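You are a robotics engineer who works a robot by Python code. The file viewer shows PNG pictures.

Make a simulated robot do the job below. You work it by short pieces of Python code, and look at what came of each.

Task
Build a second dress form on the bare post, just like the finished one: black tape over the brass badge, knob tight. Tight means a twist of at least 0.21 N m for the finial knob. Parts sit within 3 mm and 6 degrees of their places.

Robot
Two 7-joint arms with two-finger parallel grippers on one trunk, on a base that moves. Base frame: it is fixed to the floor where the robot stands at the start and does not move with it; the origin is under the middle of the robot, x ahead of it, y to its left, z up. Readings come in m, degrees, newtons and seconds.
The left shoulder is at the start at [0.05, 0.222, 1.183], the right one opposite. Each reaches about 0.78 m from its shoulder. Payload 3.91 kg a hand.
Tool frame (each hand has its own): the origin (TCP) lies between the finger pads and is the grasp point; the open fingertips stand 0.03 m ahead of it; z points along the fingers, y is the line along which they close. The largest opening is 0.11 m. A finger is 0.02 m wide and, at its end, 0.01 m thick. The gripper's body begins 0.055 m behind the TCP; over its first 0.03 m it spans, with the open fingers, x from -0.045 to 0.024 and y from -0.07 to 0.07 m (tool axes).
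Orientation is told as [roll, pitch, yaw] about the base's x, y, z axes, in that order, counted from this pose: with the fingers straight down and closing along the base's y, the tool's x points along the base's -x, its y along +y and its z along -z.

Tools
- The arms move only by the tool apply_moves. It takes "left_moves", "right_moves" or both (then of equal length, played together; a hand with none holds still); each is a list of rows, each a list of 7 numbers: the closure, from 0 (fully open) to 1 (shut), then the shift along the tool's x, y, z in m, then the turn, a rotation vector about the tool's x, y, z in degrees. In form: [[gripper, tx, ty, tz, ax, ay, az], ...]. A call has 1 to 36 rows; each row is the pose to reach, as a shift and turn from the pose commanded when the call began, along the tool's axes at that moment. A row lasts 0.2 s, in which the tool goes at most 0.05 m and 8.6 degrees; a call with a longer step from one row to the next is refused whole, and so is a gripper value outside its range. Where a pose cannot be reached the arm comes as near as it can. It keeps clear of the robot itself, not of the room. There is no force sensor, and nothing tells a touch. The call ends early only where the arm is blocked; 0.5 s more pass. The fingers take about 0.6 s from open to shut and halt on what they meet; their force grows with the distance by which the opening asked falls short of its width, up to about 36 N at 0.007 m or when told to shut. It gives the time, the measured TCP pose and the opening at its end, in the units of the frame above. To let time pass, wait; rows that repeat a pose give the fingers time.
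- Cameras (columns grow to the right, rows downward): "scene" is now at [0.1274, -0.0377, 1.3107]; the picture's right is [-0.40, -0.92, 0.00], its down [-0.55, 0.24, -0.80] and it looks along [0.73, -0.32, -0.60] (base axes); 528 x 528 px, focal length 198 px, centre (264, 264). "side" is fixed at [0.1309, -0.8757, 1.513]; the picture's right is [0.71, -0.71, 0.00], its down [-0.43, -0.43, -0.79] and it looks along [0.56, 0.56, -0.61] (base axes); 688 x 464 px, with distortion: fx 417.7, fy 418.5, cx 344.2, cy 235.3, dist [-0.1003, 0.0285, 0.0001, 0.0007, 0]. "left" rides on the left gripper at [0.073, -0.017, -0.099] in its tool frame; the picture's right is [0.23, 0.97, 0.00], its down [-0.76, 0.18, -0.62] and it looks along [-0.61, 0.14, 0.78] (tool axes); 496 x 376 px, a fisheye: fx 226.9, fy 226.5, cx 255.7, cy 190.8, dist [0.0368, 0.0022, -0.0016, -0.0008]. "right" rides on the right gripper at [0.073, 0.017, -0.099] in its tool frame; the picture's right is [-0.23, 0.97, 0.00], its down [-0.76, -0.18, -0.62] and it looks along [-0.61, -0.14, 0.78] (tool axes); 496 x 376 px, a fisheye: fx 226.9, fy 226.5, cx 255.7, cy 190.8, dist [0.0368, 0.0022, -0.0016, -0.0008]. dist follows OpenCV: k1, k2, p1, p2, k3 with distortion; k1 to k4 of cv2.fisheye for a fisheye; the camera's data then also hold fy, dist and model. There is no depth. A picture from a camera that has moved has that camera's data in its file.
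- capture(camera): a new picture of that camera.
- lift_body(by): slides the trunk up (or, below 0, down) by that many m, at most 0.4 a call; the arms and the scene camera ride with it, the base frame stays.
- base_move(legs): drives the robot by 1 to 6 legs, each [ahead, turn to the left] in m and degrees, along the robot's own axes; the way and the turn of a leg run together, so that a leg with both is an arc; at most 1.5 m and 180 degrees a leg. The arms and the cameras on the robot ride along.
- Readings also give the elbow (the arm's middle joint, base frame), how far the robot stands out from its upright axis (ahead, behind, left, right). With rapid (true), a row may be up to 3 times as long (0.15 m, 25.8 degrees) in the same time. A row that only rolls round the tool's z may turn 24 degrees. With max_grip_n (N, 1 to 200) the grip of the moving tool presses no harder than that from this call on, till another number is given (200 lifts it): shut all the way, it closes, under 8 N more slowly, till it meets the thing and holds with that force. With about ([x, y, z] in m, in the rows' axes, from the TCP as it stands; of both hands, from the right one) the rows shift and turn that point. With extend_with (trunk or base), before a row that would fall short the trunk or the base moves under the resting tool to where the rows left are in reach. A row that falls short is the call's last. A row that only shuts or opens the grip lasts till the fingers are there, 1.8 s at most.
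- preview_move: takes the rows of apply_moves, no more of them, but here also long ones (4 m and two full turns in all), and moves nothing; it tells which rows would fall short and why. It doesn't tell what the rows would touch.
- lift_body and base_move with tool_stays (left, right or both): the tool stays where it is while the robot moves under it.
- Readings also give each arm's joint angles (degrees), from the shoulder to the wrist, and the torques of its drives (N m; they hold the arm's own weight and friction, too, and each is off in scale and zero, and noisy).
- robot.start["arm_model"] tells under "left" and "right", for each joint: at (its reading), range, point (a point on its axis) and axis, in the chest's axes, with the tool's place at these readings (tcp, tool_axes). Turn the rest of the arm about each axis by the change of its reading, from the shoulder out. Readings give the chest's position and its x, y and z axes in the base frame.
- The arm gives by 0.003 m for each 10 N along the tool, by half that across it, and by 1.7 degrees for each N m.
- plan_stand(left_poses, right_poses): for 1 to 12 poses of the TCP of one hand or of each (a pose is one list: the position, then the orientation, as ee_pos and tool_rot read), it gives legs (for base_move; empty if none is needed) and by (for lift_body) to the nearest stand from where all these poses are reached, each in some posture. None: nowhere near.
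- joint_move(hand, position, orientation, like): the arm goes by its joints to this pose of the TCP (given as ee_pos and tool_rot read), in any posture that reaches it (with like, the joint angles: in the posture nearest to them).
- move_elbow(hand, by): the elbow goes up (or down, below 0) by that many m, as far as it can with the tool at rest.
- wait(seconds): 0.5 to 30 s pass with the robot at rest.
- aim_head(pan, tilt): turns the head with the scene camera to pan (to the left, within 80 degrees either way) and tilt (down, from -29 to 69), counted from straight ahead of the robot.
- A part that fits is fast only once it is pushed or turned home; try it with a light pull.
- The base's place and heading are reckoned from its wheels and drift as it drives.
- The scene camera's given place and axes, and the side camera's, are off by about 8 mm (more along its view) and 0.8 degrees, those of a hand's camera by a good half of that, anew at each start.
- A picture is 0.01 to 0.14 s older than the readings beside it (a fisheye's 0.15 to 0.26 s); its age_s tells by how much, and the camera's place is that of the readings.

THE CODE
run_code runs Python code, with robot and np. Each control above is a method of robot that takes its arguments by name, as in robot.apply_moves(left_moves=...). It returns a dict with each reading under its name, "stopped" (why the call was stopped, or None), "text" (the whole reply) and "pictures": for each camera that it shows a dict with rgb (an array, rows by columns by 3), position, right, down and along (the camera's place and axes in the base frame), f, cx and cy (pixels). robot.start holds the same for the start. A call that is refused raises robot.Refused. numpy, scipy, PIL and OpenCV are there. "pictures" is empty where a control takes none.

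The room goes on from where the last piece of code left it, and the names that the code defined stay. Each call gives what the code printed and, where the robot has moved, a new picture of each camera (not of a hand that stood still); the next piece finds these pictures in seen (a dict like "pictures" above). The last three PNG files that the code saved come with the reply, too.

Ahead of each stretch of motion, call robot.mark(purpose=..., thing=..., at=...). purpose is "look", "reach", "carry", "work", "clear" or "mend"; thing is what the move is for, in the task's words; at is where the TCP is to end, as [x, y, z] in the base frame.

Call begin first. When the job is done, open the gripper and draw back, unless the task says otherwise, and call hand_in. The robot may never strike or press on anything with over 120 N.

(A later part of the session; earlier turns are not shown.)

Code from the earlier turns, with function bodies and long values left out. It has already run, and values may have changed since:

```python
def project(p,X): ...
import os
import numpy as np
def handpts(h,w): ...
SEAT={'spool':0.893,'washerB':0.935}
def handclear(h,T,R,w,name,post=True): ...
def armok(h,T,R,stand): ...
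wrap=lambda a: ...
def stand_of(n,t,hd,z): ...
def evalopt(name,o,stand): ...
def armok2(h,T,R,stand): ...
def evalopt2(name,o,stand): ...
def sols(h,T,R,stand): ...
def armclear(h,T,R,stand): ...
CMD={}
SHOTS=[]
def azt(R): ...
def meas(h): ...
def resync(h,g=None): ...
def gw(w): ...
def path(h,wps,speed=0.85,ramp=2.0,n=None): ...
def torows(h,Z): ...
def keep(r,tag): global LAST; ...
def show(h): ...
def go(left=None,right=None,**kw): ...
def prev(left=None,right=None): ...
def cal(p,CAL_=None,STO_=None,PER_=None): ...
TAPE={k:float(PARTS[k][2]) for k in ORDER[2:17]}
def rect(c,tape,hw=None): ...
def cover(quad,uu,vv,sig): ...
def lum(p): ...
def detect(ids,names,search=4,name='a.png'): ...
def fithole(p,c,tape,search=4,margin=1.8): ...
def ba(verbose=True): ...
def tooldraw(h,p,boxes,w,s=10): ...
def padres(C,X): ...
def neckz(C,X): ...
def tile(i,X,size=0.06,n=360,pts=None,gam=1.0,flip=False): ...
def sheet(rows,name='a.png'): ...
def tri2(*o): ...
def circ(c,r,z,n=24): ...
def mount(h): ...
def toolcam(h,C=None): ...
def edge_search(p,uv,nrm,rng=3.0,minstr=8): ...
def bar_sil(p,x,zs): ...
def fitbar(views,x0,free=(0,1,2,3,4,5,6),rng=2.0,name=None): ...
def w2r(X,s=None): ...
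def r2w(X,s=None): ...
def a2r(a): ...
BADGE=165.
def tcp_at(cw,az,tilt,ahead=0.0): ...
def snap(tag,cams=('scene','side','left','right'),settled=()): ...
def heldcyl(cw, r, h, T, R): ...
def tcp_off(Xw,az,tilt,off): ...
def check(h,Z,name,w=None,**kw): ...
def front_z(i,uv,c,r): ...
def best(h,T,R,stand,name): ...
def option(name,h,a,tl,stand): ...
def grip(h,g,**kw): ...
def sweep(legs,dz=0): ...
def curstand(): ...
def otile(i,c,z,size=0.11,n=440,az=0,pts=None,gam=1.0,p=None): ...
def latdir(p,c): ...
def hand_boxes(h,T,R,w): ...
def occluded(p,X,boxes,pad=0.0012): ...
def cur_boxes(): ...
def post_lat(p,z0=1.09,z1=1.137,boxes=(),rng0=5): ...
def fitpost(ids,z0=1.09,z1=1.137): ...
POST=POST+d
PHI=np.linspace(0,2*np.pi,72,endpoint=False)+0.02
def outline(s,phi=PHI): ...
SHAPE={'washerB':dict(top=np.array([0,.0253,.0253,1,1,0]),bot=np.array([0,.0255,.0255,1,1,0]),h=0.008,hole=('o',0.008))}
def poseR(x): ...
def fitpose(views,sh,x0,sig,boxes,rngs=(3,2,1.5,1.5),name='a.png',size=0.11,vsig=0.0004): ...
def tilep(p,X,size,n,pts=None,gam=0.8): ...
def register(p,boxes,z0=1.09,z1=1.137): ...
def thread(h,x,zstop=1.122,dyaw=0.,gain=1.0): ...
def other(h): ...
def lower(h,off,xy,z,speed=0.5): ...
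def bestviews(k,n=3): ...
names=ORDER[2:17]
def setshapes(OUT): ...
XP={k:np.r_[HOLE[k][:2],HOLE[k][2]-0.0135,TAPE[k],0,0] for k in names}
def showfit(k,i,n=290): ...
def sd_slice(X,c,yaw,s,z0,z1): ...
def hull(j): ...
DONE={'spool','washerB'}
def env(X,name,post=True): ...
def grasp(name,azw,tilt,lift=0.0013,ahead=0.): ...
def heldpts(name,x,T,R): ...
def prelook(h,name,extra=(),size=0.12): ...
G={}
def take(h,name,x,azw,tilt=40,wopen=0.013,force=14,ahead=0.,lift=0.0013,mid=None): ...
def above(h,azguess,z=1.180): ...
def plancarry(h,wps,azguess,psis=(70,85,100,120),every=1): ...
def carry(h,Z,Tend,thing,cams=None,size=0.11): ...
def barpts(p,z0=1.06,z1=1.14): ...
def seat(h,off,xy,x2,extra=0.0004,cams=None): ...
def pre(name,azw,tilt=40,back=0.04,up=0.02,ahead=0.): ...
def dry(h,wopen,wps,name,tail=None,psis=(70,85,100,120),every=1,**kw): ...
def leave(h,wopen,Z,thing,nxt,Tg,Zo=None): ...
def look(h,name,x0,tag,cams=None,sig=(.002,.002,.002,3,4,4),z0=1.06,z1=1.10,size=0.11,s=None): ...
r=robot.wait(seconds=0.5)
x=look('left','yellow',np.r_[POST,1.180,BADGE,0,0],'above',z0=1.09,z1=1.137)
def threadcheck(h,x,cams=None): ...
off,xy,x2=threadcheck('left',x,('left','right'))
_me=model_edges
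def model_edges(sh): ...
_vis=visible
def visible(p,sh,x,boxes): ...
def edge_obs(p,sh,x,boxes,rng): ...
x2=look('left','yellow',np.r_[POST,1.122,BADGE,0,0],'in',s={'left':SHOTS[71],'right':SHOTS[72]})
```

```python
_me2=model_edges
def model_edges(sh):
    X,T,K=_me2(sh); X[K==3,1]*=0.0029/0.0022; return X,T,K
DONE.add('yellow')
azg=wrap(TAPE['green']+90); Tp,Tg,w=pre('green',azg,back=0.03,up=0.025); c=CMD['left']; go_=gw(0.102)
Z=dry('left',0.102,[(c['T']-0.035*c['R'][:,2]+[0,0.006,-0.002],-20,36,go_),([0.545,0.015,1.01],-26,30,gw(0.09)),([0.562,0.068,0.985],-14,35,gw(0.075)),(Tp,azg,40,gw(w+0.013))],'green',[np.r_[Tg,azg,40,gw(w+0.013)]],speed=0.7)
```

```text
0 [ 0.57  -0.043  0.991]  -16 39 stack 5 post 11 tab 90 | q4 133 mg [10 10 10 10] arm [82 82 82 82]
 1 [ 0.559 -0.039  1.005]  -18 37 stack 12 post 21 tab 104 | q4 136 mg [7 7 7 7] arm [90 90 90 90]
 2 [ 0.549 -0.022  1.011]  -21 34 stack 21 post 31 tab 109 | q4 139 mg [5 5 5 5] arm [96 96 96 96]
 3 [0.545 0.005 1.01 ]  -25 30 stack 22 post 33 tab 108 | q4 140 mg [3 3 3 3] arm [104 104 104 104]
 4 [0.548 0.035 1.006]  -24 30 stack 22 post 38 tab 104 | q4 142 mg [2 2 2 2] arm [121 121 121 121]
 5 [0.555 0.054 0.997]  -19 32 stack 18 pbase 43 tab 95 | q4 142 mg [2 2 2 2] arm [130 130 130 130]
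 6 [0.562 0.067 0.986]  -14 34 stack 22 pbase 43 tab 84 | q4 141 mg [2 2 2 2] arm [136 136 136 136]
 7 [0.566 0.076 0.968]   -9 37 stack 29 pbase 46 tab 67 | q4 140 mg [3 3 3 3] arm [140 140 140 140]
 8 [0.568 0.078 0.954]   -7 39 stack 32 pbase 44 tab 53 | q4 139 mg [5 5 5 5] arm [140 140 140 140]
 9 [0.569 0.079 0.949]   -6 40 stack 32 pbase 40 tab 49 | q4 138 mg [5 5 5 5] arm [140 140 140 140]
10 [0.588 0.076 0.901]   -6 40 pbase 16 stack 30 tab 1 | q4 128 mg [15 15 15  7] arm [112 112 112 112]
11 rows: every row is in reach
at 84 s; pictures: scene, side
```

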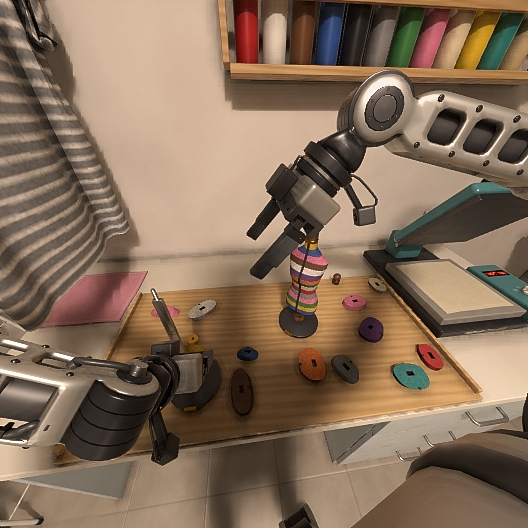

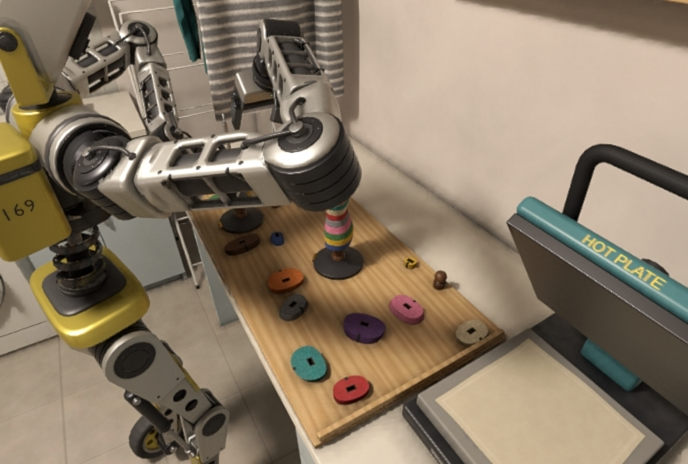

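```python
Z=dry('left',0.102,[(c['T']-0.033*c['R'][:,2]+[0,0.006,-0.003],-22,34,go_),([0.549,0.018,1.003],-32,24,gw(0.09)),([0.57,0.068,0.978],-18,28,gw(0.075)),(Tp,azg,40,gw(w+0.013))],'green',[np.r_[Tg,azg,40,gw(w+0.013)]],n=15)
azk=TAPE['pink']; Tpk,Tgk,wk=pre('pink',azk,38)
ZR=dry('right',None,[([0.585,-0.36,1.255],45,30,gw(0.095)),([0.59,-0.515,1.14],12,32,gw(0.094)),(Tpk,azk,38,gw(wk+0.013))],'pink',[np.r_[Tgk,azk,38,gw(wk+0.013)]],n=15,psis=(60,75,90))
```

```text
0 [ 0.571 -0.043  0.989]  -16 39 stack 5 post 10 tab 88 | q4 133 mg [11 11 11 11] arm [81 81 81 81]
 1 [ 0.563 -0.041  0.999]  -18 37 stack 7 post 16 tab 98 | q4 135 mg [9 9 9 9] arm [85 85 85 85]
 2 [ 0.554 -0.033  1.008]  -21 34 stack 17 post 24 tab 106 | q4 137 mg [7 7 7 7] arm [88 88 88 88]
 3 [ 0.552 -0.024  1.008]  -24 31 stack 19 post 25 tab 106 | q4 137 mg [7 7 7 7] arm [86 86 86 86]
 4 [ 0.55  -0.012  1.007]  -27 28 stack 18 post 29 tab 104 | q4 137 mg [7 7 7 7] arm [84 84 84 84]
 5 [0.549 0.005 1.005]  -30 25 stack 18 post 35 tab 102 | q4 136 mg [7 7 7 7] arm [87 87 87 87]
 6 [0.551 0.03  1.   ]  -30 24 stack 19 pbase 40 tab 97 | q4 137 mg [7 7 7 7] arm [101 101 101 101]
 7 [0.56  0.047 0.993]  -26 25 stack 15 pbase 35 tab 90 | q4 137 mg [7 7 7 7] arm [109 109 109 109]
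 8 [0.566 0.06  0.986]  -22 26 stack 16 pbase 35 tab 83 | q4 136 mg [7 7 7 7] arm [114 114 114 114]
 9 [0.57  0.068 0.978]  -17 28 stack 21 pbase 39 tab 76 | q4 136 mg [7 7 7 7] arm [118 118 118 118]
10 [0.57  0.073 0.97 ]  -14 30 stack 26 pbase 42 tab 68 | q4 137 mg [7 7 7 7] arm [124 124 124 124]
11 [0.57  0.076 0.962]  -11 33 stack 29 pbase 46 tab 60 | q4 138 mg [6 6 6 6] arm [130 130 130 130]
12 [0.57  0.078 0.955]   -8 36 stack 31 pbase 45 tab 54 | q4 138 mg [6 6 6 6] arm [136 136 136 136]
13 [0.569 0.079 0.951]   -6 39 stack 32 pbase 41 tab 50 | q4 138 mg [5 5 5 5] arm [139 139 139 139]
14 [0.569 0.079 0.949]   -6 40 stack 32 pbase 40 tab 49 | q4 138 mg [5 5 5 5] arm [140 140 140 140]
15 [0.588 0.076 0.901]   -6 40 pbase 16 stack 30 tab 1 | q4 128 mg [15 15 15  7] arm [112 112 112 112]
16 rows: every row is in reach
 0 [ 0.578 -0.222  1.22 ]   73 37 ref 75 post 146 tab 319 | q4 123 mg [21 21 21] arm [125 141 147]
 1 [ 0.58  -0.244  1.233]   69 35 ref 71 post 165 tab 332 | q4 122 mg [22 22 22] arm [141 145 164]
 2 [ 0.581 -0.28   1.247]   61 32 ref 42 post 196 tab 345 | q4 120 mg [19 23 23] arm [141 156 182]
 3 [ 0.583 -0.317  1.253]   54 30 ref 27 post 226 tab 351 | q4 119 mg [17 25 10] arm [148 169 192]
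 4 [ 0.585 -0.354  1.255]   46 30 ref 38 hot 244 tab 353 | q4 118 mg [15 26 -6] arm [159 177 195]
 5 [ 0.586 -0.393  1.248]   38 30 ref 63 hot 215 tab 346 | q4 117 mg [  16   12 -100] arm [166 178 191]
 6 [ 0.587 -0.433  1.227]   30 30 ref 58 hot 182 tab 325 | q4 118 mg [ 17 -71 -82] arm [163 169 175]
 7 [ 0.588 -0.47   1.199]   23 30 ref 70 hot 153 tab 297 | q4 118 mg [ 19 -26 -67] arm [152 153 155]
 8 [ 0.589 -0.501  1.165]   16 31 ref 74 hot 129 tab 263 | q4 119 mg [ 22  -7 -54] arm [137 137 137]
 9 [ 0.591 -0.521  1.124]    9 32 ref 85 hot 116 tab 222 | q4 120 mg [ 23   5 -40] arm [129 129 129]
10 [ 0.594 -0.534  1.08 ]    3 33 ref 96 hot 109 tab 178 | q4 121 mg [ 23  13 -26] arm [126 126 126]
11 [ 0.597 -0.543  1.035]    0 35 hot 104 ref 107 tab 134 | q4 120 mg [ 23  20 -12] arm [126 126 126]
12 [ 0.601 -0.548  0.99 ]   -4 36 purple 89 hot 101 tab 89 | q4 118 mg [25 24  2] arm [128 128 128]
13 [ 0.603 -0.549  0.962]   -5 37 purple 69 cream 85 tab 61 | q4 117 mg [27 27 10] arm [123 130 130]
14 [ 0.603 -0.549  0.953]   -6 38 purple 64 cream 79 tab 52 | q4 116 mg [28 28 12] arm [119 131 131]
15 [ 0.628 -0.552  0.902]   -6 38 purple 36 cream 50 tab 1 | q4 106 mg [37 37 34] arm [105 116 116]
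16 rows: every row is in reach
at 84 s; pictures: scene, side
```

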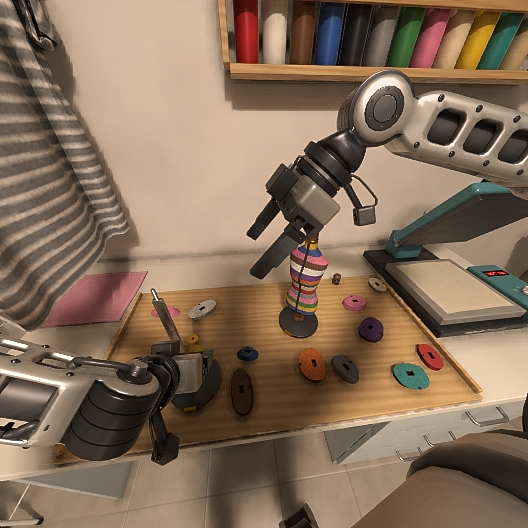

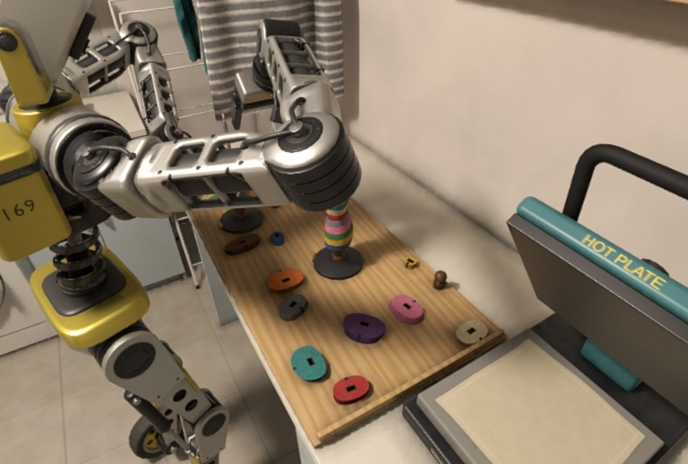

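```python
leave('left',0.102,Z,'yellow hip slice','green slice and pink hip slice',Tg,ZR)
x,s=prelook('left','green'); os.rename('a.png','b.png')
xk,s=prelook('right','pink')
```

```text
left at [ 0.5745 -0.0428  0.9857] az,tilt [-15.7  40. ] err mm [ 0.9  1.2 -0.2] rot [0.   0.   0.01] w 0.1016 q [104.2, 17.1, -126.8, 132.6, 34.5, -69.4, 117.1] elbow [0.5307, 0.2192, 1.2924] chest [0.2085, -0.0884, 1.2324]
left at [0.5691 0.0794 0.9494] az,tilt [-6.4 39.8] err mm [0.  0.8 0.2] rot [-0.05  0.21 -0.  ] w 0.0727 q [88.2, 48.6, -125.6, 138.6, 17.5, -71.7, 103.4] elbow [0.4518, 0.3564, 1.2129] chest [0.2096, -0.0878, 1.2321]
right at [ 0.6027 -0.5475  0.9521] az,tilt [-6.1 38. ] err mm [-0.8  1.9 -1. ] rot [-0.    0.    0.01] w 0.0937 q [104.9, 104.3, -129.1, 116.5, 50.2, -37.1, 39.9] elbow [0.2251, -0.6037, 1.2035] chest [0.2096, -0.0878, 1.2321]
left #75 TCP by camera data - cmd mm [-0.9 -1.4  0.7] [-0.16  0.12 -0.06]
fit-x0: mm [ 0.3 -0.7  0.2] deg [0.6 0.  0. ] sd [0.7 0.7 0.3] [0.5 0.2 0.2] [(75, 93, 0.16)]
right #76 TCP by camera data - cmd mm [-0.6  1.2 -2.1] [-0.08 -0.1   0.16]
fit-x0: mm [-1.5  0.4 -0.1] deg [ 0.4 -0.  -0. ] sd [0.8 0.7 0.3] [0.8 0.2 0.2] [(76, 107, 0.29)]
at 88 s; pictures: scene, right, left, side, b.png, a.png
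```

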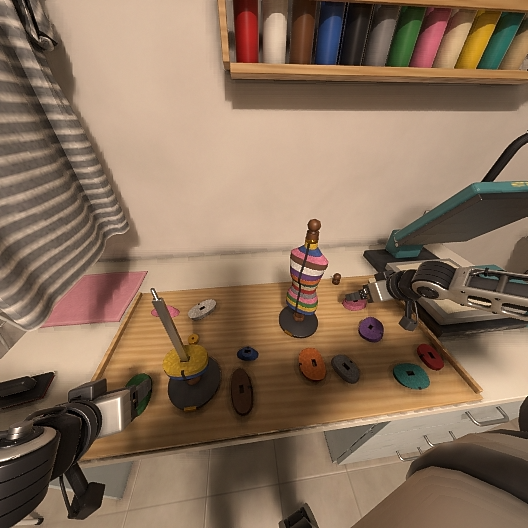

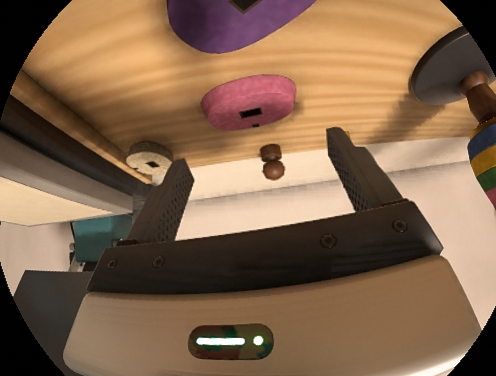

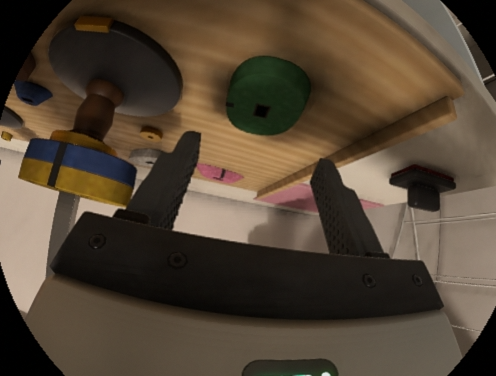

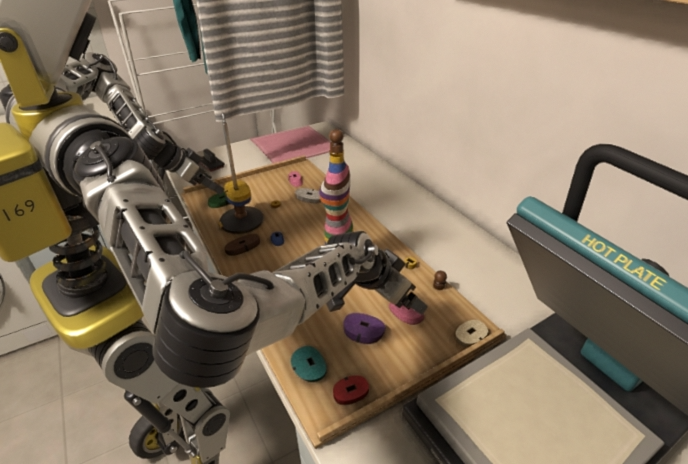

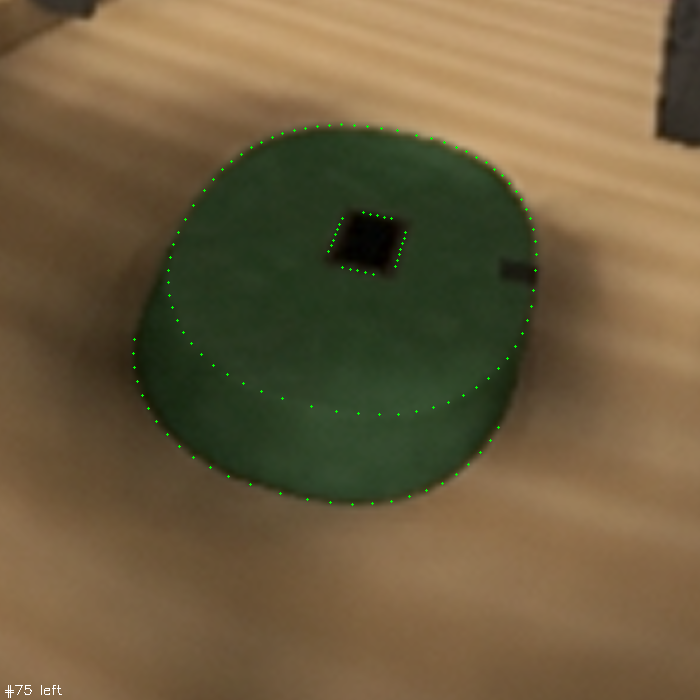

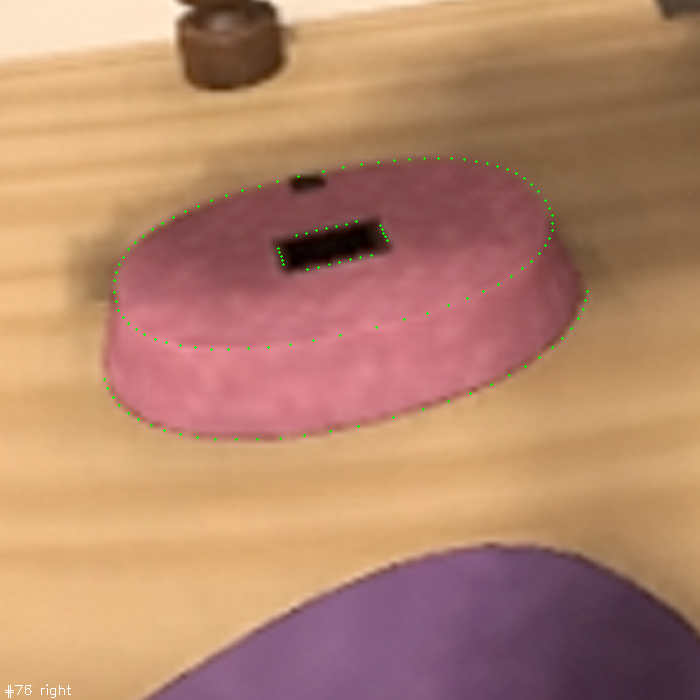

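```python
def blend(p,k=0.7):
    q=cal(p)
    if 'Tc' in p: q['position']=q['position']-k*(p['Tc']-p['cmd']['T'])
    return q
def prelook(h,name,extra=(),size=0.12,s=None,out='a.png'):
    s=s or snap(name+' pre',(h,)+tuple(extra)); bx=cur_boxes()
    return fitpose([blend(p) for p in s.values()],SHAPE[name],XP[name],(.002,.002,.0003,2,.2,.2),bx,size=size,name=out),s
x,_=prelook('left','green',s={'left':SHOTS[75]},out=None); xk,_=prelook('right','pink',s={'right':SHOTS[76]},out=None)
robot.mark(purpose='reach',thing='green slice',at=list(Tg))
take('left','green',x,azg+0.3,lift=0.001)
c=CMD['left']
Z,Tend=plancarry('left',[(c['T']+[0.002,0.002,0.045],-12,36,1),([0.605,0.065,1.07],-45,30,1),([0.60,0.03,1.205],-80,34,1)],-105,psis=(85,100,120))
```

```text
fit-x0: mm [0.7 0.2 0.1] deg [0.6 0.  0. ] sd [0.7 0.7 0.3] [0.5 0.2 0.2] [(75, 93, 0.15)]
fit-x0: mm [-0.6 -0.4  0.1] deg [ 0.2  0.  -0. ] sd [0.8 0.7 0.3] [0.8 0.2 0.2] [(76, 106, 0.31)]
left at [0.5902 0.0775 0.9017] az,tilt [-5.7 39.9] err mm [1.5 0.9 0.8] rot [0.09 0.09 0.28] w 0.0727 q [81.0, 45.1, -125.4, 128.8, 12.1, -67.5, 105.0] elbow [0.4618, 0.3421, 1.1874] chest [0.2097, -0.0879, 1.2319]
left at [0.5899 0.0773 0.9017] az,tilt [-5.7 39.9] err mm [1.2 0.7 0.8] rot [0.09 0.09 0.28] w 0.0576 q [81.0, 45.3, -125.4, 128.9, 12.0, -67.4, 104.9] elbow [0.4578, 0.3469, 1.1827] chest [0.2097, -0.0879, 1.2318]
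expected width 0.0589
 0 [0.589 0.077 0.908]   -6 39 pbase 24 stack 30 tab 7 held:pbase 36 | q4 129 mg [14 14  7] arm [119 119 119]
 1 [0.59  0.078 0.927]   -9 37 pbase 29 stack 35 tab 26 held:pbase 38 | q4 132 mg [12 12  7] arm [125 125 125]
 2 [0.592 0.078 0.958]  -14 35 stack 36 pbase 50 tab 57 held:stack 50 | q4 134 mg [10 10  8] arm [126 126 126]
 3 [0.595 0.077 0.987]  -20 33 stack 36 pbase 58 tab 85 held:stack 47 | q4 134 mg [9 9 8] arm [127 127 125]
 4 [0.599 0.074 1.011]  -27 31 stack 38 towel 62 tab 109 held:stack 44 | q4 133 mg [10 10  8] arm [113 113 113]
 5 [0.602 0.071 1.033]  -34 30 stack 50 towel 61 tab 131 held:stack 48 | q4 132 mg [12 12  8] arm [100 100 100]
 6 [0.605 0.067 1.056]  -41 30 towel 60 post 61 tab 154 held:stack 60 | q4 130 mg [14 14  8] arm [89 89 89]
 7 [0.605 0.063 1.082]  -47 30 post 58 towel 59 tab 180 held:post 65 | q4 128 mg [15 15  8] arm [80 80 80]
 8 [0.604 0.058 1.114]  -54 30 post 55 towel 56 tab 212 held:post 57 | q4 126 mg [18 18  9] arm [71 71 71]
 9 [0.604 0.052 1.148]  -61 31 post 52 towel 52 tab 246 held:post 49 | q4 122 mg [21 21 10] arm [63 63 63]
10 [0.602 0.045 1.178]  -68 32 post 50 towel 51 tab 276 held:post 39 | q4 119 mg [25 25 11] arm [55 55 55]
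11 [0.601 0.037 1.199]  -75 33 towel 48 post 50 tab 297 held:post 33 | q4 115 mg [29 29 13] arm [47 47 47]
12 [0.6   0.027 1.206]  -81 34 towel 41 post 47 tab 304 held:post 22 | q4 112 mg [31 31 15] arm [40 40 40]
13 [0.598 0.013 1.208]  -88 35 towel 36 post 41 tab 306 held:post 10 | q4 110 mg [34 32 12] arm [36 36 36]
14 [ 0.595 -0.004  1.209]  -95 37 post 36 towel 36 tab 308 held:post 13 | q4 107 mg [36 28  9] arm [35 37 38]
15 [ 0.593 -0.021  1.21 ] -100 38 post 31 towel 43 tab 309 held:post 25 | q4 105 mg [38 26  6] arm [34 36 40]
16 [ 0.591 -0.032  1.21 ] -103 39 post 28 towel 49 tab 309 held:post 27 | q4 103 mg [36 24  5] arm [34 37 42]
17 [ 0.591 -0.036  1.21 ] -105 40 post 28 towel 52 tab 310 held:post 27 | q4 103 mg [36 24  4] arm [33 37 43]
18 [ 0.591 -0.036  1.16 ] -105 40 post 22 towel 52 tab 260 held:post 22 | q4 106 mg [37 29  8] arm [33 35 41]
19 [ 0.591 -0.036  1.107] -105 40 post 15 towel 52 tab 206 held:post 22 | q4 108 mg [36 34 12] arm [33 34 38]
20 [ 0.591 -0.036  1.053] -105 40 post 6 towel 52 tab 153 held:post 22 | q4 108 mg [36 36 17] arm [34 33 36]
21 [ 0.591 -0.036  1.   ] -105 40 stack 1 post 6 tab 100 held:stack 0 | q4 106 mg [38 38 18] arm [35 33 33]
22 rows: every row is in reach
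at 91 s; pictures: scene, left, side
```

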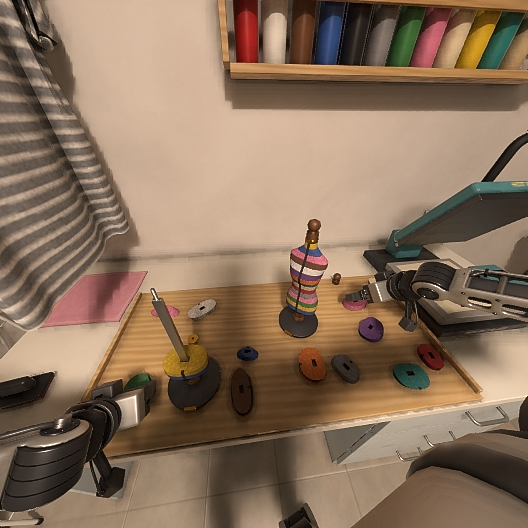

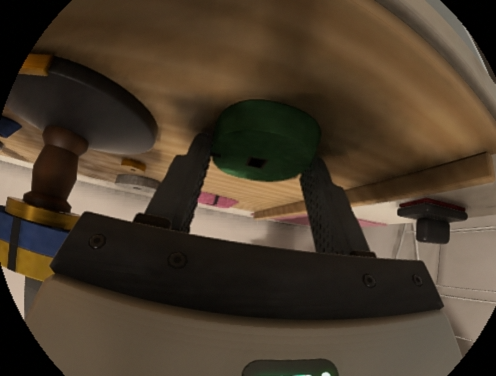

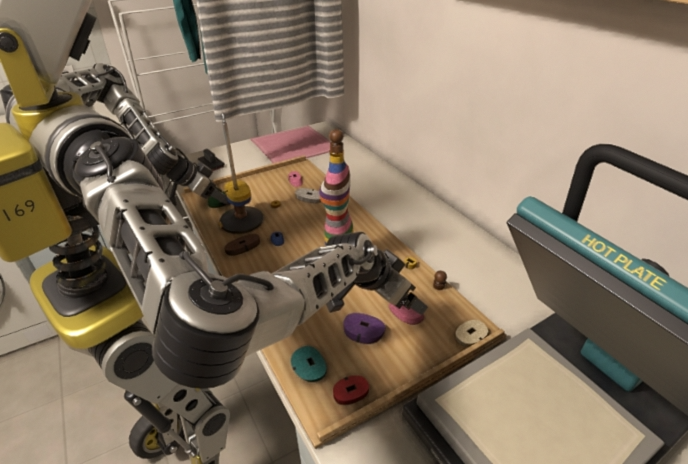

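```python
Ta,az=above('left',-105)
Z=path('left',[(c['T']+[0.002,0.002,0.045],-12,36,1),([0.605,0.065,1.07],-45,30,1),([0.60,0.03,1.217],-80,34,1),(Ta,az,40,1)],ramp=3)
x=carry('left',Z,Tend,'green slice',('left','scene'))
```

```text
left at [ 0.5893 -0.0349  1.212 ] az,tilt [-105.    40.2] err mm [-1.2  0.6  1.8] rot [-0.17  0.13  0.07] w 0.0571 q [112.2, 40.7, -94.2, 102.9, 137.9, -68.1, -48.7] elbow [0.4637, 0.3228, 1.318] chest [0.2084, -0.0885, 1.2304]
left #77 TCP by camera data - cmd mm [1.4 0.8 1.8] [-0.14  0.2   0.  ]
  #77 left post off by -0.1 mm (dir -9), width -1.0
  #78 scene post off by -0.5 mm (dir 106), width +0.7
fit-x0: mm [ 2.1  2.6 -0. ] deg [0.7 0.7 0.9] sd [0.2 0.3 0.5] [0.7 0.2 0.3] [(77, 82, 0.31), (78, 85, 0.2)]
at 95 s; pictures: scene, left, side, a.png
```

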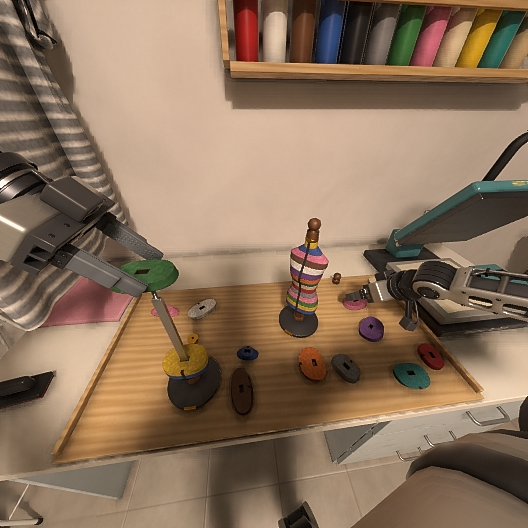

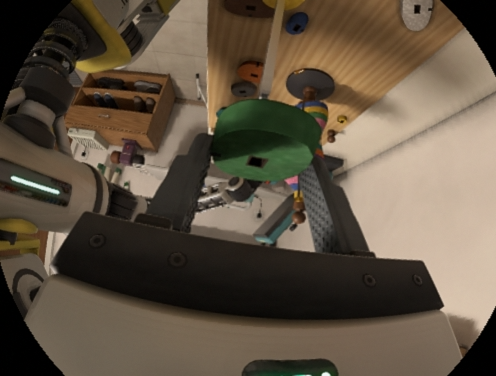

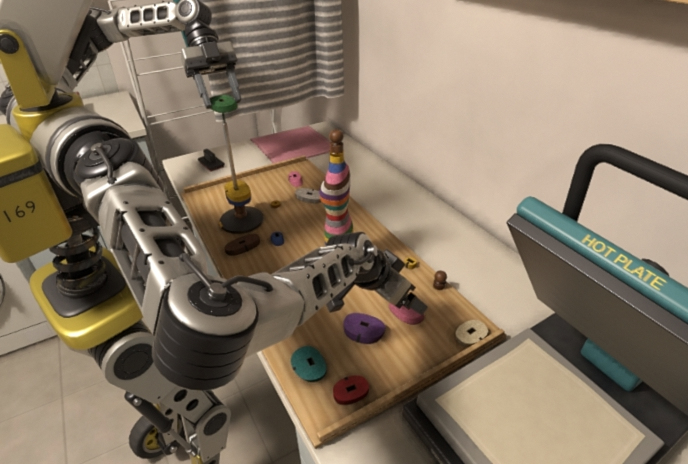

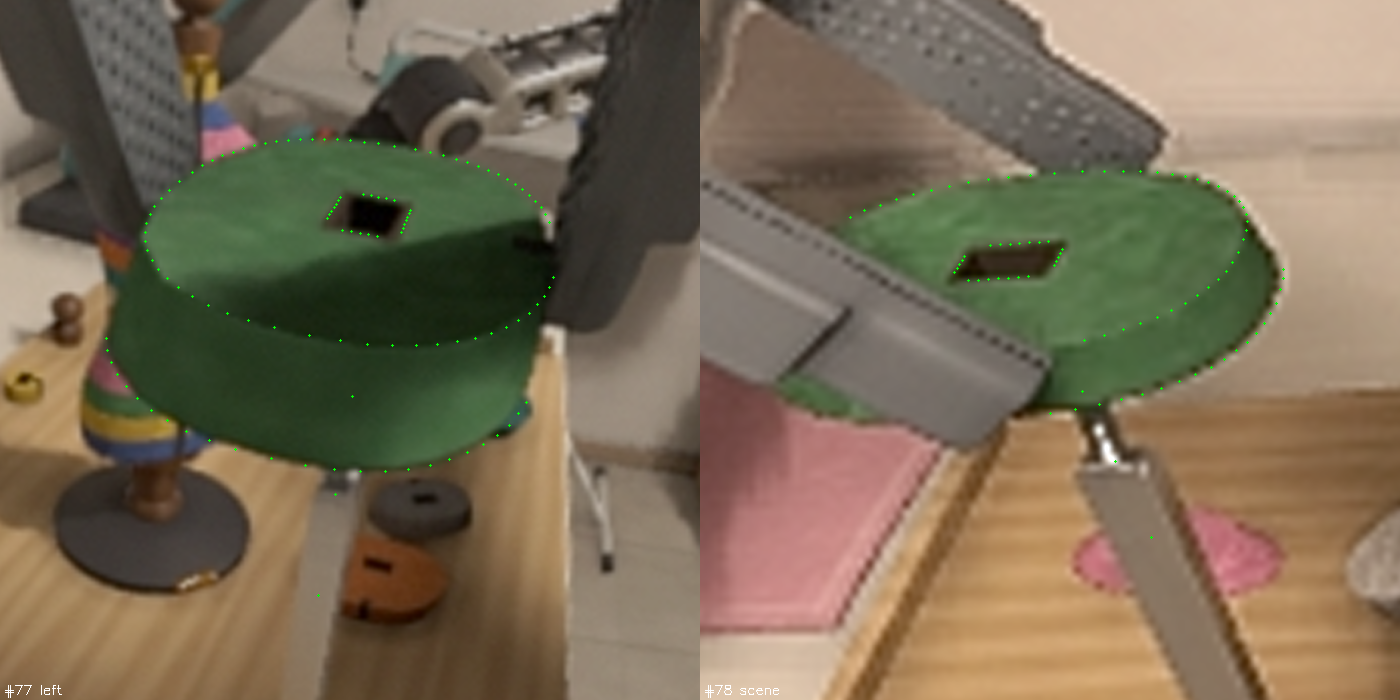

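```python
def threadcheck(h,x,cams=None,gain=0.85,zstop=1.122):
    off,xy=thread(h,x,zstop,dyaw=0.6*(BADGE-x[3]),gain=gain); name=G[h]['name']
    x2=look(h,name,np.r_[POST,zstop,BADGE,0,0],'in',cams); return off,xy,x2
off,xy,x2=threadcheck('left',x,('left','scene'),0.8)
```

```text
left at [ 0.5875 -0.0372  1.1534] az,tilt [-105.6   40.4] err mm [-1.4  0.4  1.2] rot [-0.32  0.33 -0.15] w 0.0571 q [107.6, 41.6, -99.0, 106.9, 134.0, -61.2, -51.7] elbow [0.4708, 0.3287, 1.2972] chest [0.2075, -0.0894, 1.2312]
left #79 TCP by camera data - cmd mm [0.4 2.2 2.3] [-0.23  0.3  -0.16]
  #79 left post off by -0.6 mm (dir -8), width -0.7
  #80 scene post off by -0.4 mm (dir 106), width +0.7
fit-x0: mm [-0.2  0.2  0.2] deg [-0.6  0.3  0.3] sd [0.2 0.3 0.5] [0.6 0.2 0.3] [(79, 85, 0.21), (80, 82, 0.21)]
at 97 s; pictures: scene, left, side, a.png
```

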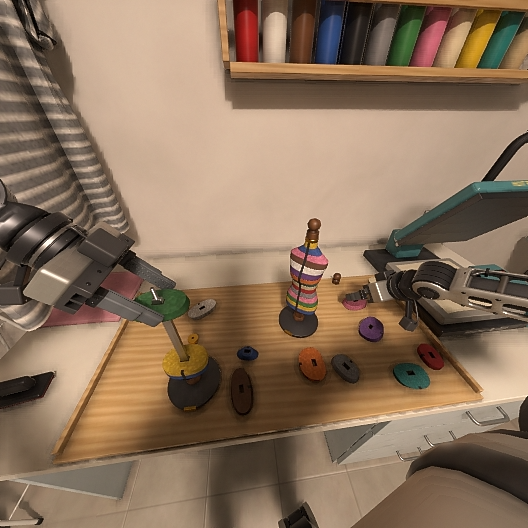

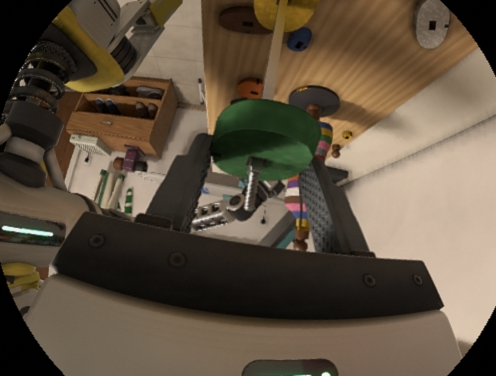

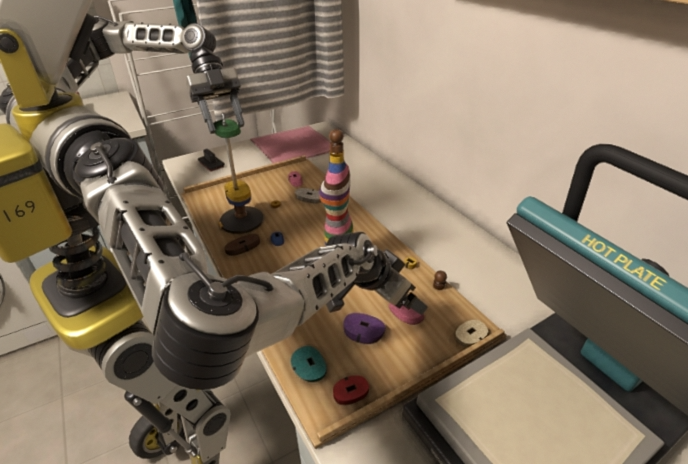

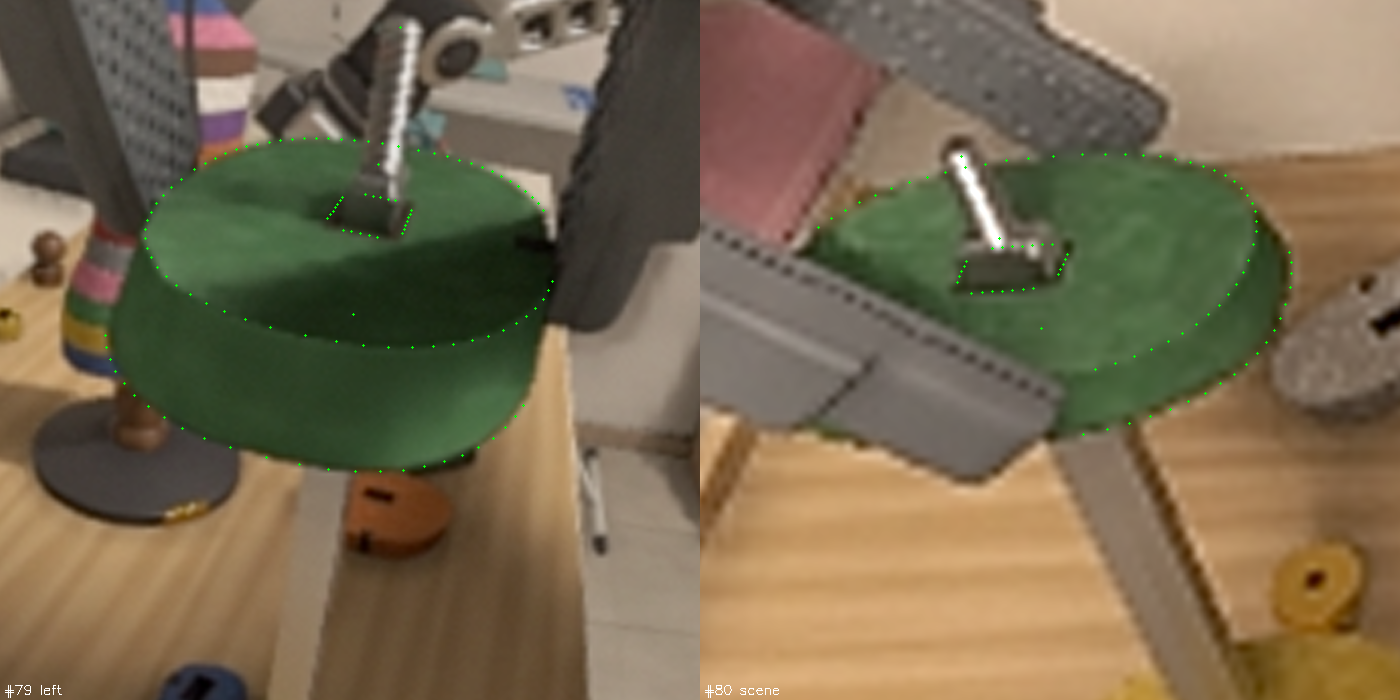

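```python
x3=seat('left',off,xy,x2,extra=0.0)
DONE.add('green'); c=CMD['left']
Z=dry('left',0.076,[(c['T']-0.05*c['R'][:,2],-103,38,gw(0.076)),([0.575,0.06,1.11],-90,36,gw(0.09)),([0.56,0.10,1.21],-80,38,gw(0.10))],'pink',psis=(85,100),every=2)
```

```text
left at [ 0.5869 -0.0362  0.9995] az,tilt [-105.5   40.3] err mm [-2.1  1.5  0.3] rot [-0.29  0.08 -0.06] w 0.0571 q [90.7, 39.9, -107.7, 105.9, 121.3, -46.7, -59.9] elbow [0.483, 0.3191, 1.2295] chest [0.2086, -0.0875, 1.2314]
left #81 TCP by camera data - cmd mm [-0.2  1.6  1.1] [-0.25  0.03 -0.  ]
fit-x0: mm [-0.8 -0.7  0.3] deg [0.2 0.5 0.4] sd [0.5 0.5 0.5] [0.8 0.2 0.4] [(81, 85, 0.18), (82, 67, 0.15)]
 0 [ 0.591 -0.033  1.005] -105 39 post 8 stack 8 tab 105 | q4 105 mg [38 38] arm [33 32]
 2 [0.596 0.008 1.053] -101 37 towel 20 post 43 tab 152 | q4 110 mg [34 34] arm [21 21]
 4 [0.575 0.059 1.109]  -90 36 towel 38 post 79 tab 207 | q4 119 mg [24 24] arm [38 38]
 6 [0.563 0.092 1.18 ]  -82 37 towel 50 post 116 tab 278 | q4 121 mg [23 23] arm [69 69]
 8 [0.56 0.1  1.21]  -80 37 towel 53 post 131 tab 309 | q4 120 mg [24 18] arm [80 80]
9 rows: every row is in reach
at 99 s; pictures: scene, left, side, a.png
```

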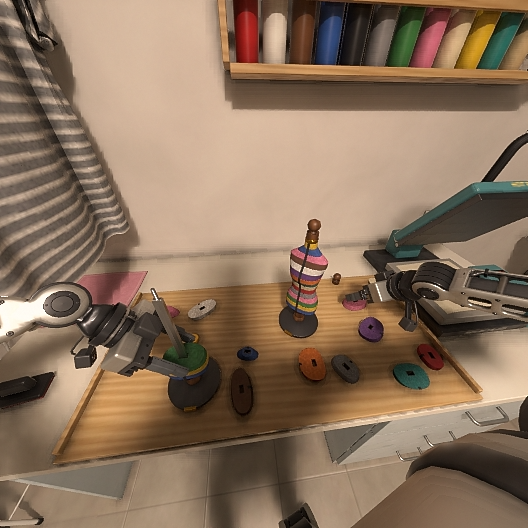

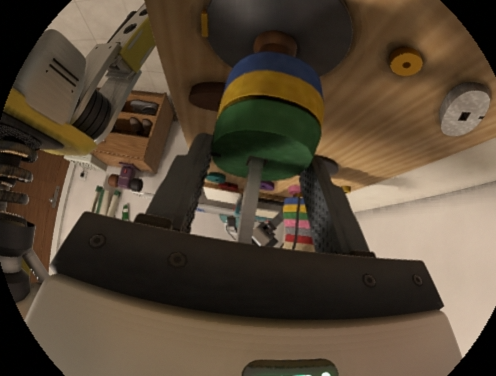

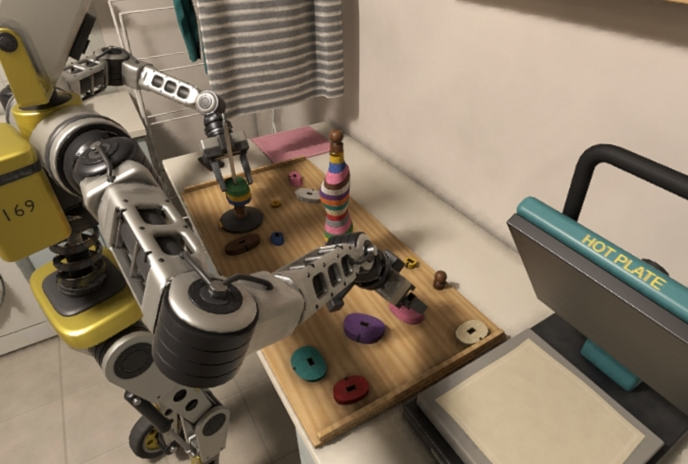

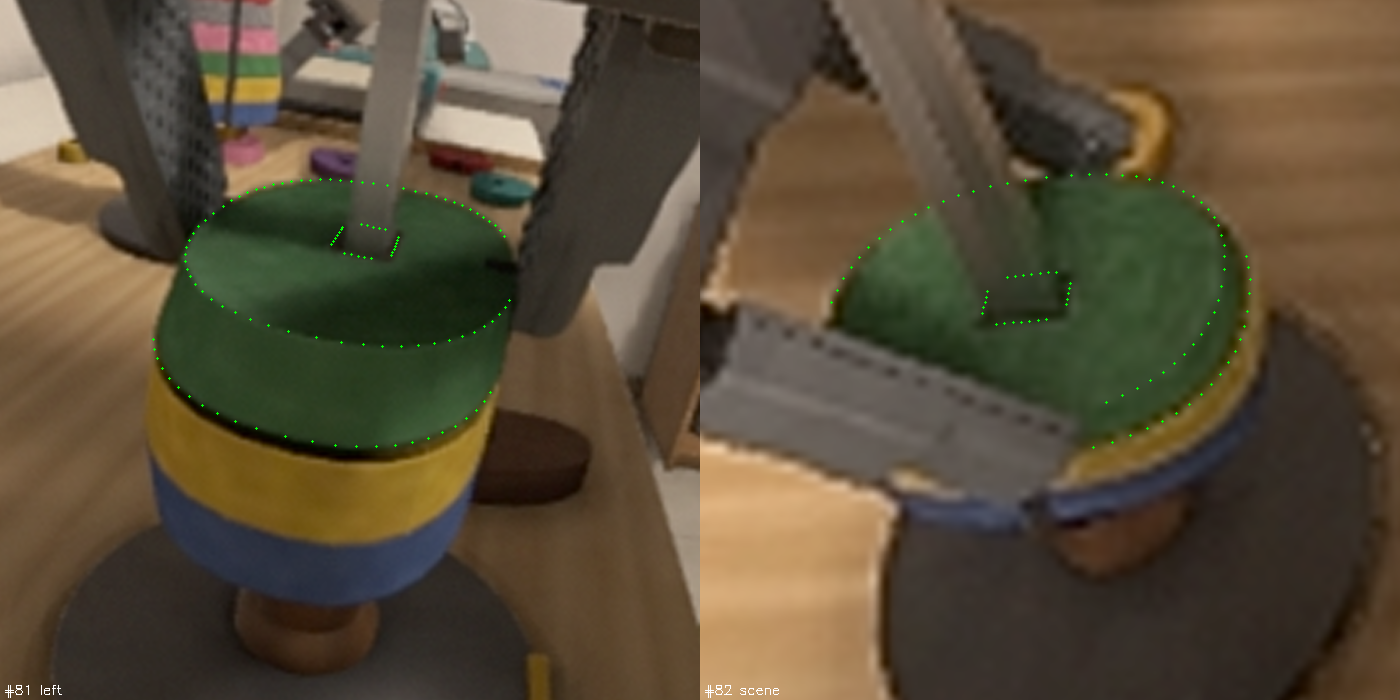

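```python
for j,k in enumerate(names): SEAT[k]=0.9408+j*0.0135
robot.mark(purpose='clear',thing='green slice',at=[0.56,0.10,1.21]); grip('left',gw(0.076)); go(left=Z)
robot.mark(purpose='reach',thing='pink hip slice',at=list(Tgk))
take('right','pink',xk,azk,tilt=38,lift=0.0009)
c=CMD['right']
Z,Tend=plancarry('right',[(c['T']+[-0.004,0.002,0.05],-4,36,1),([0.595,-0.52,1.14],18,28,1),([0.585,-0.38,1.262],62,26,1),([0.585,-0.17,1.25],120,32,1)],165,psis=(70,85,100,115))
```

```text
left at [ 0.5895 -0.0364  0.9989] az,tilt [-105.5   40.3] err mm [ 0.5  1.3 -0.3] rot [-0.29  0.08 -0.06] w 0.0763 q [90.5, 39.8, -107.7, 105.7, 121.3, -46.7, -60.0] elbow [0.4843, 0.3222, 1.2286] chest [0.2082, -0.0886, 1.2322]
left at [0.559  0.0998 1.2106] az,tilt [-80.1  37.9] err mm [-1.  -0.2  0.6] rot [ 0.13 -0.14 -0.08] w 0.1004 q [121.2, 70.7, -98.5, 120.4, 129.3, -70.2, -32.5] elbow [0.3412, 0.4122, 1.288] chest [0.2084, -0.0886, 1.2321]
right at [ 0.6263 -0.5515  0.9015] az,tilt [-6.1 38.1] err mm [-1.3  0.7  0.3] rot [-0.09 -0.09  0.01] w 0.0937 q [98.2, 91.8, -134.8, 106.8, 37.3, -25.9, 59.3] elbow [0.2835, -0.6068, 1.2211] chest [0.208, -0.0884, 1.2322]
right at [ 0.6264 -0.5514  0.9016] az,tilt [-6.1 38.2] err mm [-1.2  0.8  0.4] rot [-0.18 -0.18 -0.05] w 0.0782 q [98.1, 91.8, -134.8, 106.9, 36.9, -25.9, 59.6] elbow [0.2835, -0.6068, 1.2211] chest [0.208, -0.0883, 1.2322]
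expected width 0.0798
 0 [ 0.627 -0.552  0.908]   -5 37 purple 43 cream 56 tab 7 held:purple 39 | q4 107 mg [ 37  35  26 -61] arm [121 121 121 121]
 1 [ 0.626 -0.551  0.929]   -5 36 cream 63 purple 65 tab 28 held:purple 40 | q4 109 mg [ 34  31  14 -81] arm [120 120 120 120]
 2 [ 0.622 -0.549  0.965]   -3 35 purple 81 cream 83 tab 63 held:purple 60 | q4 112 mg [ 31  24  -9 -87] arm [118 118 118 118]
 3 [ 0.616 -0.546  1.006]    0 33 hot 101 purple 107 tab 105 held:purple 96 | q4 115 mg [ 29  14 -34 -87] arm [115 115 115 115]
 4 [ 0.609 -0.54   1.048]    4 31 hot 101 ref 108 tab 146 held:ref 121 | q4 116 mg [ 28   1 -51 -87] arm [114 114 114 114]
 5 [ 0.602 -0.533  1.089]    9 29 ref 101 hot 103 tab 187 held:ref 116 | q4 116 mg [ 28 -15 -62 -87] arm [113 113 113 113]
 6 [ 0.596 -0.523  1.13 ]   16 28 ref 94 hot 107 tab 228 held:ref 107 | q4 115 mg [ 24 -33 -70 -88] arm [113 113 113 113]
 7 [ 0.593 -0.508  1.164]   23 27 ref 88 hot 117 tab 262 held:ref 98 | q4 113 mg [ 18 -49 -76 -90] arm [118 118 118 118]
 8 [ 0.59  -0.488  1.194]   30 27 ref 86 hot 129 tab 291 held:ref 90 | q4 112 mg [ 11 -66 -82 -92] arm [127 129 129 129]
 9 [ 0.588 -0.464  1.219]   37 26 ref 81 hot 146 tab 316 held:ref 81 | q4 111 mg [-23 -82 -89 -94] arm [138 142 145 146]
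10 [ 0.587 -0.439  1.239]   45 26 ref 75 hot 168 tab 337 held:ref 64 | q4 110 mg [ 19 -98 -95 -97] arm [148 155 163 168]
11 [ 0.586 -0.413  1.254]   52 26 ref 69 hot 189 tab 351 held:ref 50 | q4 109 mg [  18 -113 -102 -101] arm [154 165 177 187]
12 [ 0.585 -0.388  1.262]   59 26 ref 52 hot 197 tab 359 held:ref 38 | q4 108 mg [  17    3 -110 -105] arm [158 170 187 201]
13 [ 0.585 -0.362  1.262]   67 26 ref 40 hot 208 tab 359 held:ref 32 | q4 108 mg [  16   16   -6 -110] arm [158 171 191 210]
14 [ 0.585 -0.336  1.261]   74 26 ref 34 hot 223 tab 359 held:ref 34 | q4 108 mg [ 16  26   3 -14] arm [154 170 192 205]
15 [ 0.585 -0.308  1.26 ]   81 27 ref 43 hot 244 tab 358 held:ref 43 | q4 108 mg [16 26 12 -7] arm [147 166 189 196]
16 [ 0.585 -0.281  1.259]   88 27 ref 68 post 223 tab 357 held:ref 60 | q4 107 mg [17 26 21  1] arm [142 158 184 188]
17 [ 0.585 -0.253  1.257]   96 28 ref 97 post 193 tab 355 held:ref 83 | q4 106 mg [17 26 23  9] arm [143 152 175 182]
18 [ 0.585 -0.226  1.255]  103 29 ref 100 post 163 tab 353 held:ref 107 | q4 104 mg [17 26 22 10] arm [136 152 170 178]
19 [ 0.585 -0.201  1.253]  110 30 ref 96 post 135 tab 351 held:post 126 | q4 102 mg [16 25 21 10] arm [119 146 166 175]
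20 [ 0.585 -0.177  1.251]  117 31 ref 100 post 109 tab 349 held:post 103 | q4 99 mg [15 24 20  9] arm [103 134 158 173]
21 [ 0.585 -0.154  1.248]  125 32 post 88 ref 105 tab 346 held:post 81 | q4 95 mg [14 23 19  8] arm [ 87 121 149 169]
22 [ 0.586 -0.133  1.243]  132 33 post 69 ref 112 tab 342 held:post 62 | q4 91 mg [12 21 19  8] arm [ 71 107 139 164]
23 [ 0.588 -0.113  1.238]  139 34 post 53 ref 129 tab 336 held:post 45 | q4 86 mg [10 18 19  8] arm [ 59  95 129 158]
24 [ 0.59  -0.094  1.231]  146 35 post 39 ref 154 tab 329 held:post 33 | q4 81 mg [ 7 15 19  8] arm [ 47  84 120 152]
25 [ 0.592 -0.075  1.223]  154 36 post 32 ref 183 tab 322 held:post 27 | q4 75 mg [ 4 12 18  8] arm [ 42  75 112 145]
26 [ 0.594 -0.06   1.216]  160 37 post 34 towel 187 tab 315 held:post 28 | q4 70 mg [ 1  8 14  8] arm [ 43  71 106 141]
27 [ 0.595 -0.052  1.212]  163 37 post 38 towel 178 tab 311 held:post 27 | q4 66 mg [ 0  6 12  9] arm [ 47  71 104 138]
28 [ 0.596 -0.049  1.211]  164 37 post 39 towel 175 tab 310 held:post 27 | q4 65 mg [-1  5 11  9] arm [ 48  71 104 138]
29 [ 0.596 -0.049  1.161]  164 38 post 32 stack 148 tab 260 held:post 19 | q4 69 mg [ 3 10 16 12] arm [ 31  48  79 113]
30 [ 0.596 -0.049  1.111]  164 38 post 18 stack 99 tab 210 held:post 19 | q4 71 mg [ 6 14 20 15] arm [26 31 56 89]
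31 [ 0.596 -0.049  1.062]  164 38 post 6 stack 49 tab 161 held:post 19 | q4 71 mg [ 9 17 24 18] arm [27 21 36 66]
32 [ 0.596 -0.049  1.013]  164 38 stack 0 post 6 tab 112 held:stack 0 | q4 69 mg [12 20 28 21] arm [29 23 25 47]
33 rows: every row is in reach
at 104 s; pictures: scene, right, left, side
```

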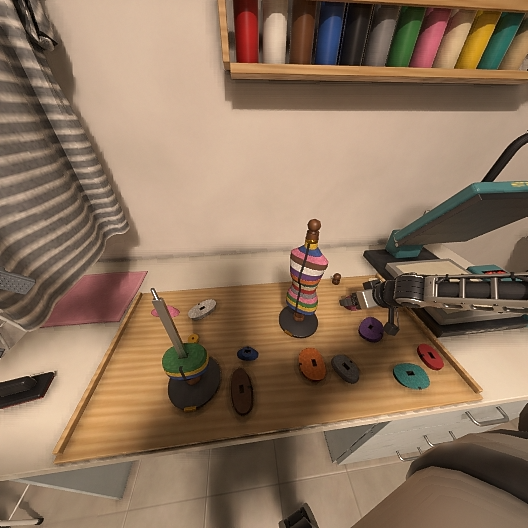

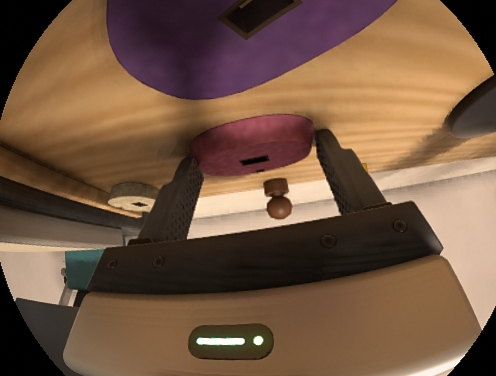

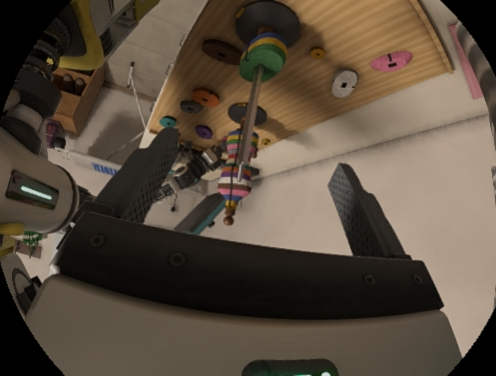

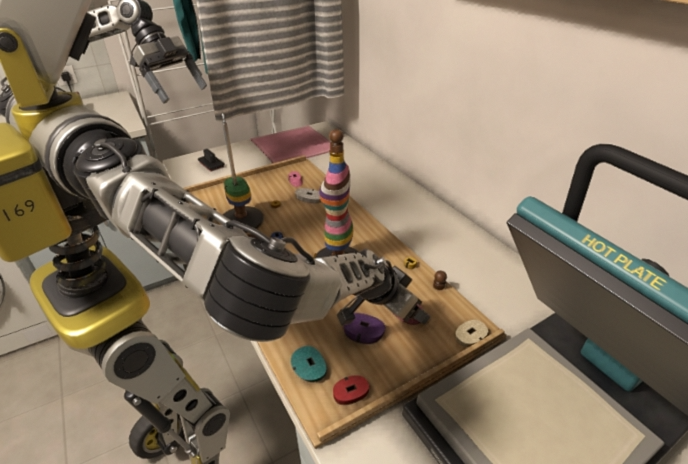

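```python
x=carry('right',Z,Tend,'pink hip slice')
```

```text
right at [ 0.5945 -0.0494  1.2113] az,tilt [164.7  38.1] err mm [-1.2 -0.2  0.6] rot [ 0.03  0.1  -0.24] w 0.0 q [99.9, 7.2, -79.4, 65.6, 133.8, -109.5, -90.6] elbow [0.5599, -0.3139, 1.2856] chest [0.2092, -0.0878, 1.2307]
right #83 TCP by camera data - cmd mm [ 0.9 -0.4 -0.8] [-0.01 -0.02 -0.16]
left #85 TCP by camera data - cmd mm [0.4 0.4 1.2] [-0.02 -0.14 -0.33]
  #83 right post off by 0.7 mm (dir -112), width +0.7
  #84 scene post off by -0.4 mm (dir 106), width +0.9
  #85 left post off by -2.1 mm (dir 13), width +1.8
fit-x0: mm [-0.7  0.   0.6] deg [-1.7  0.5 -5. ] sd [0.6 0.4 0.4] [1.2 0.5 0.9] [(83, 27, 0.49), (84, 21, 0.78), (85, 19, 0.12)]
at 110 s; pictures: scene, right, side, a.png
```

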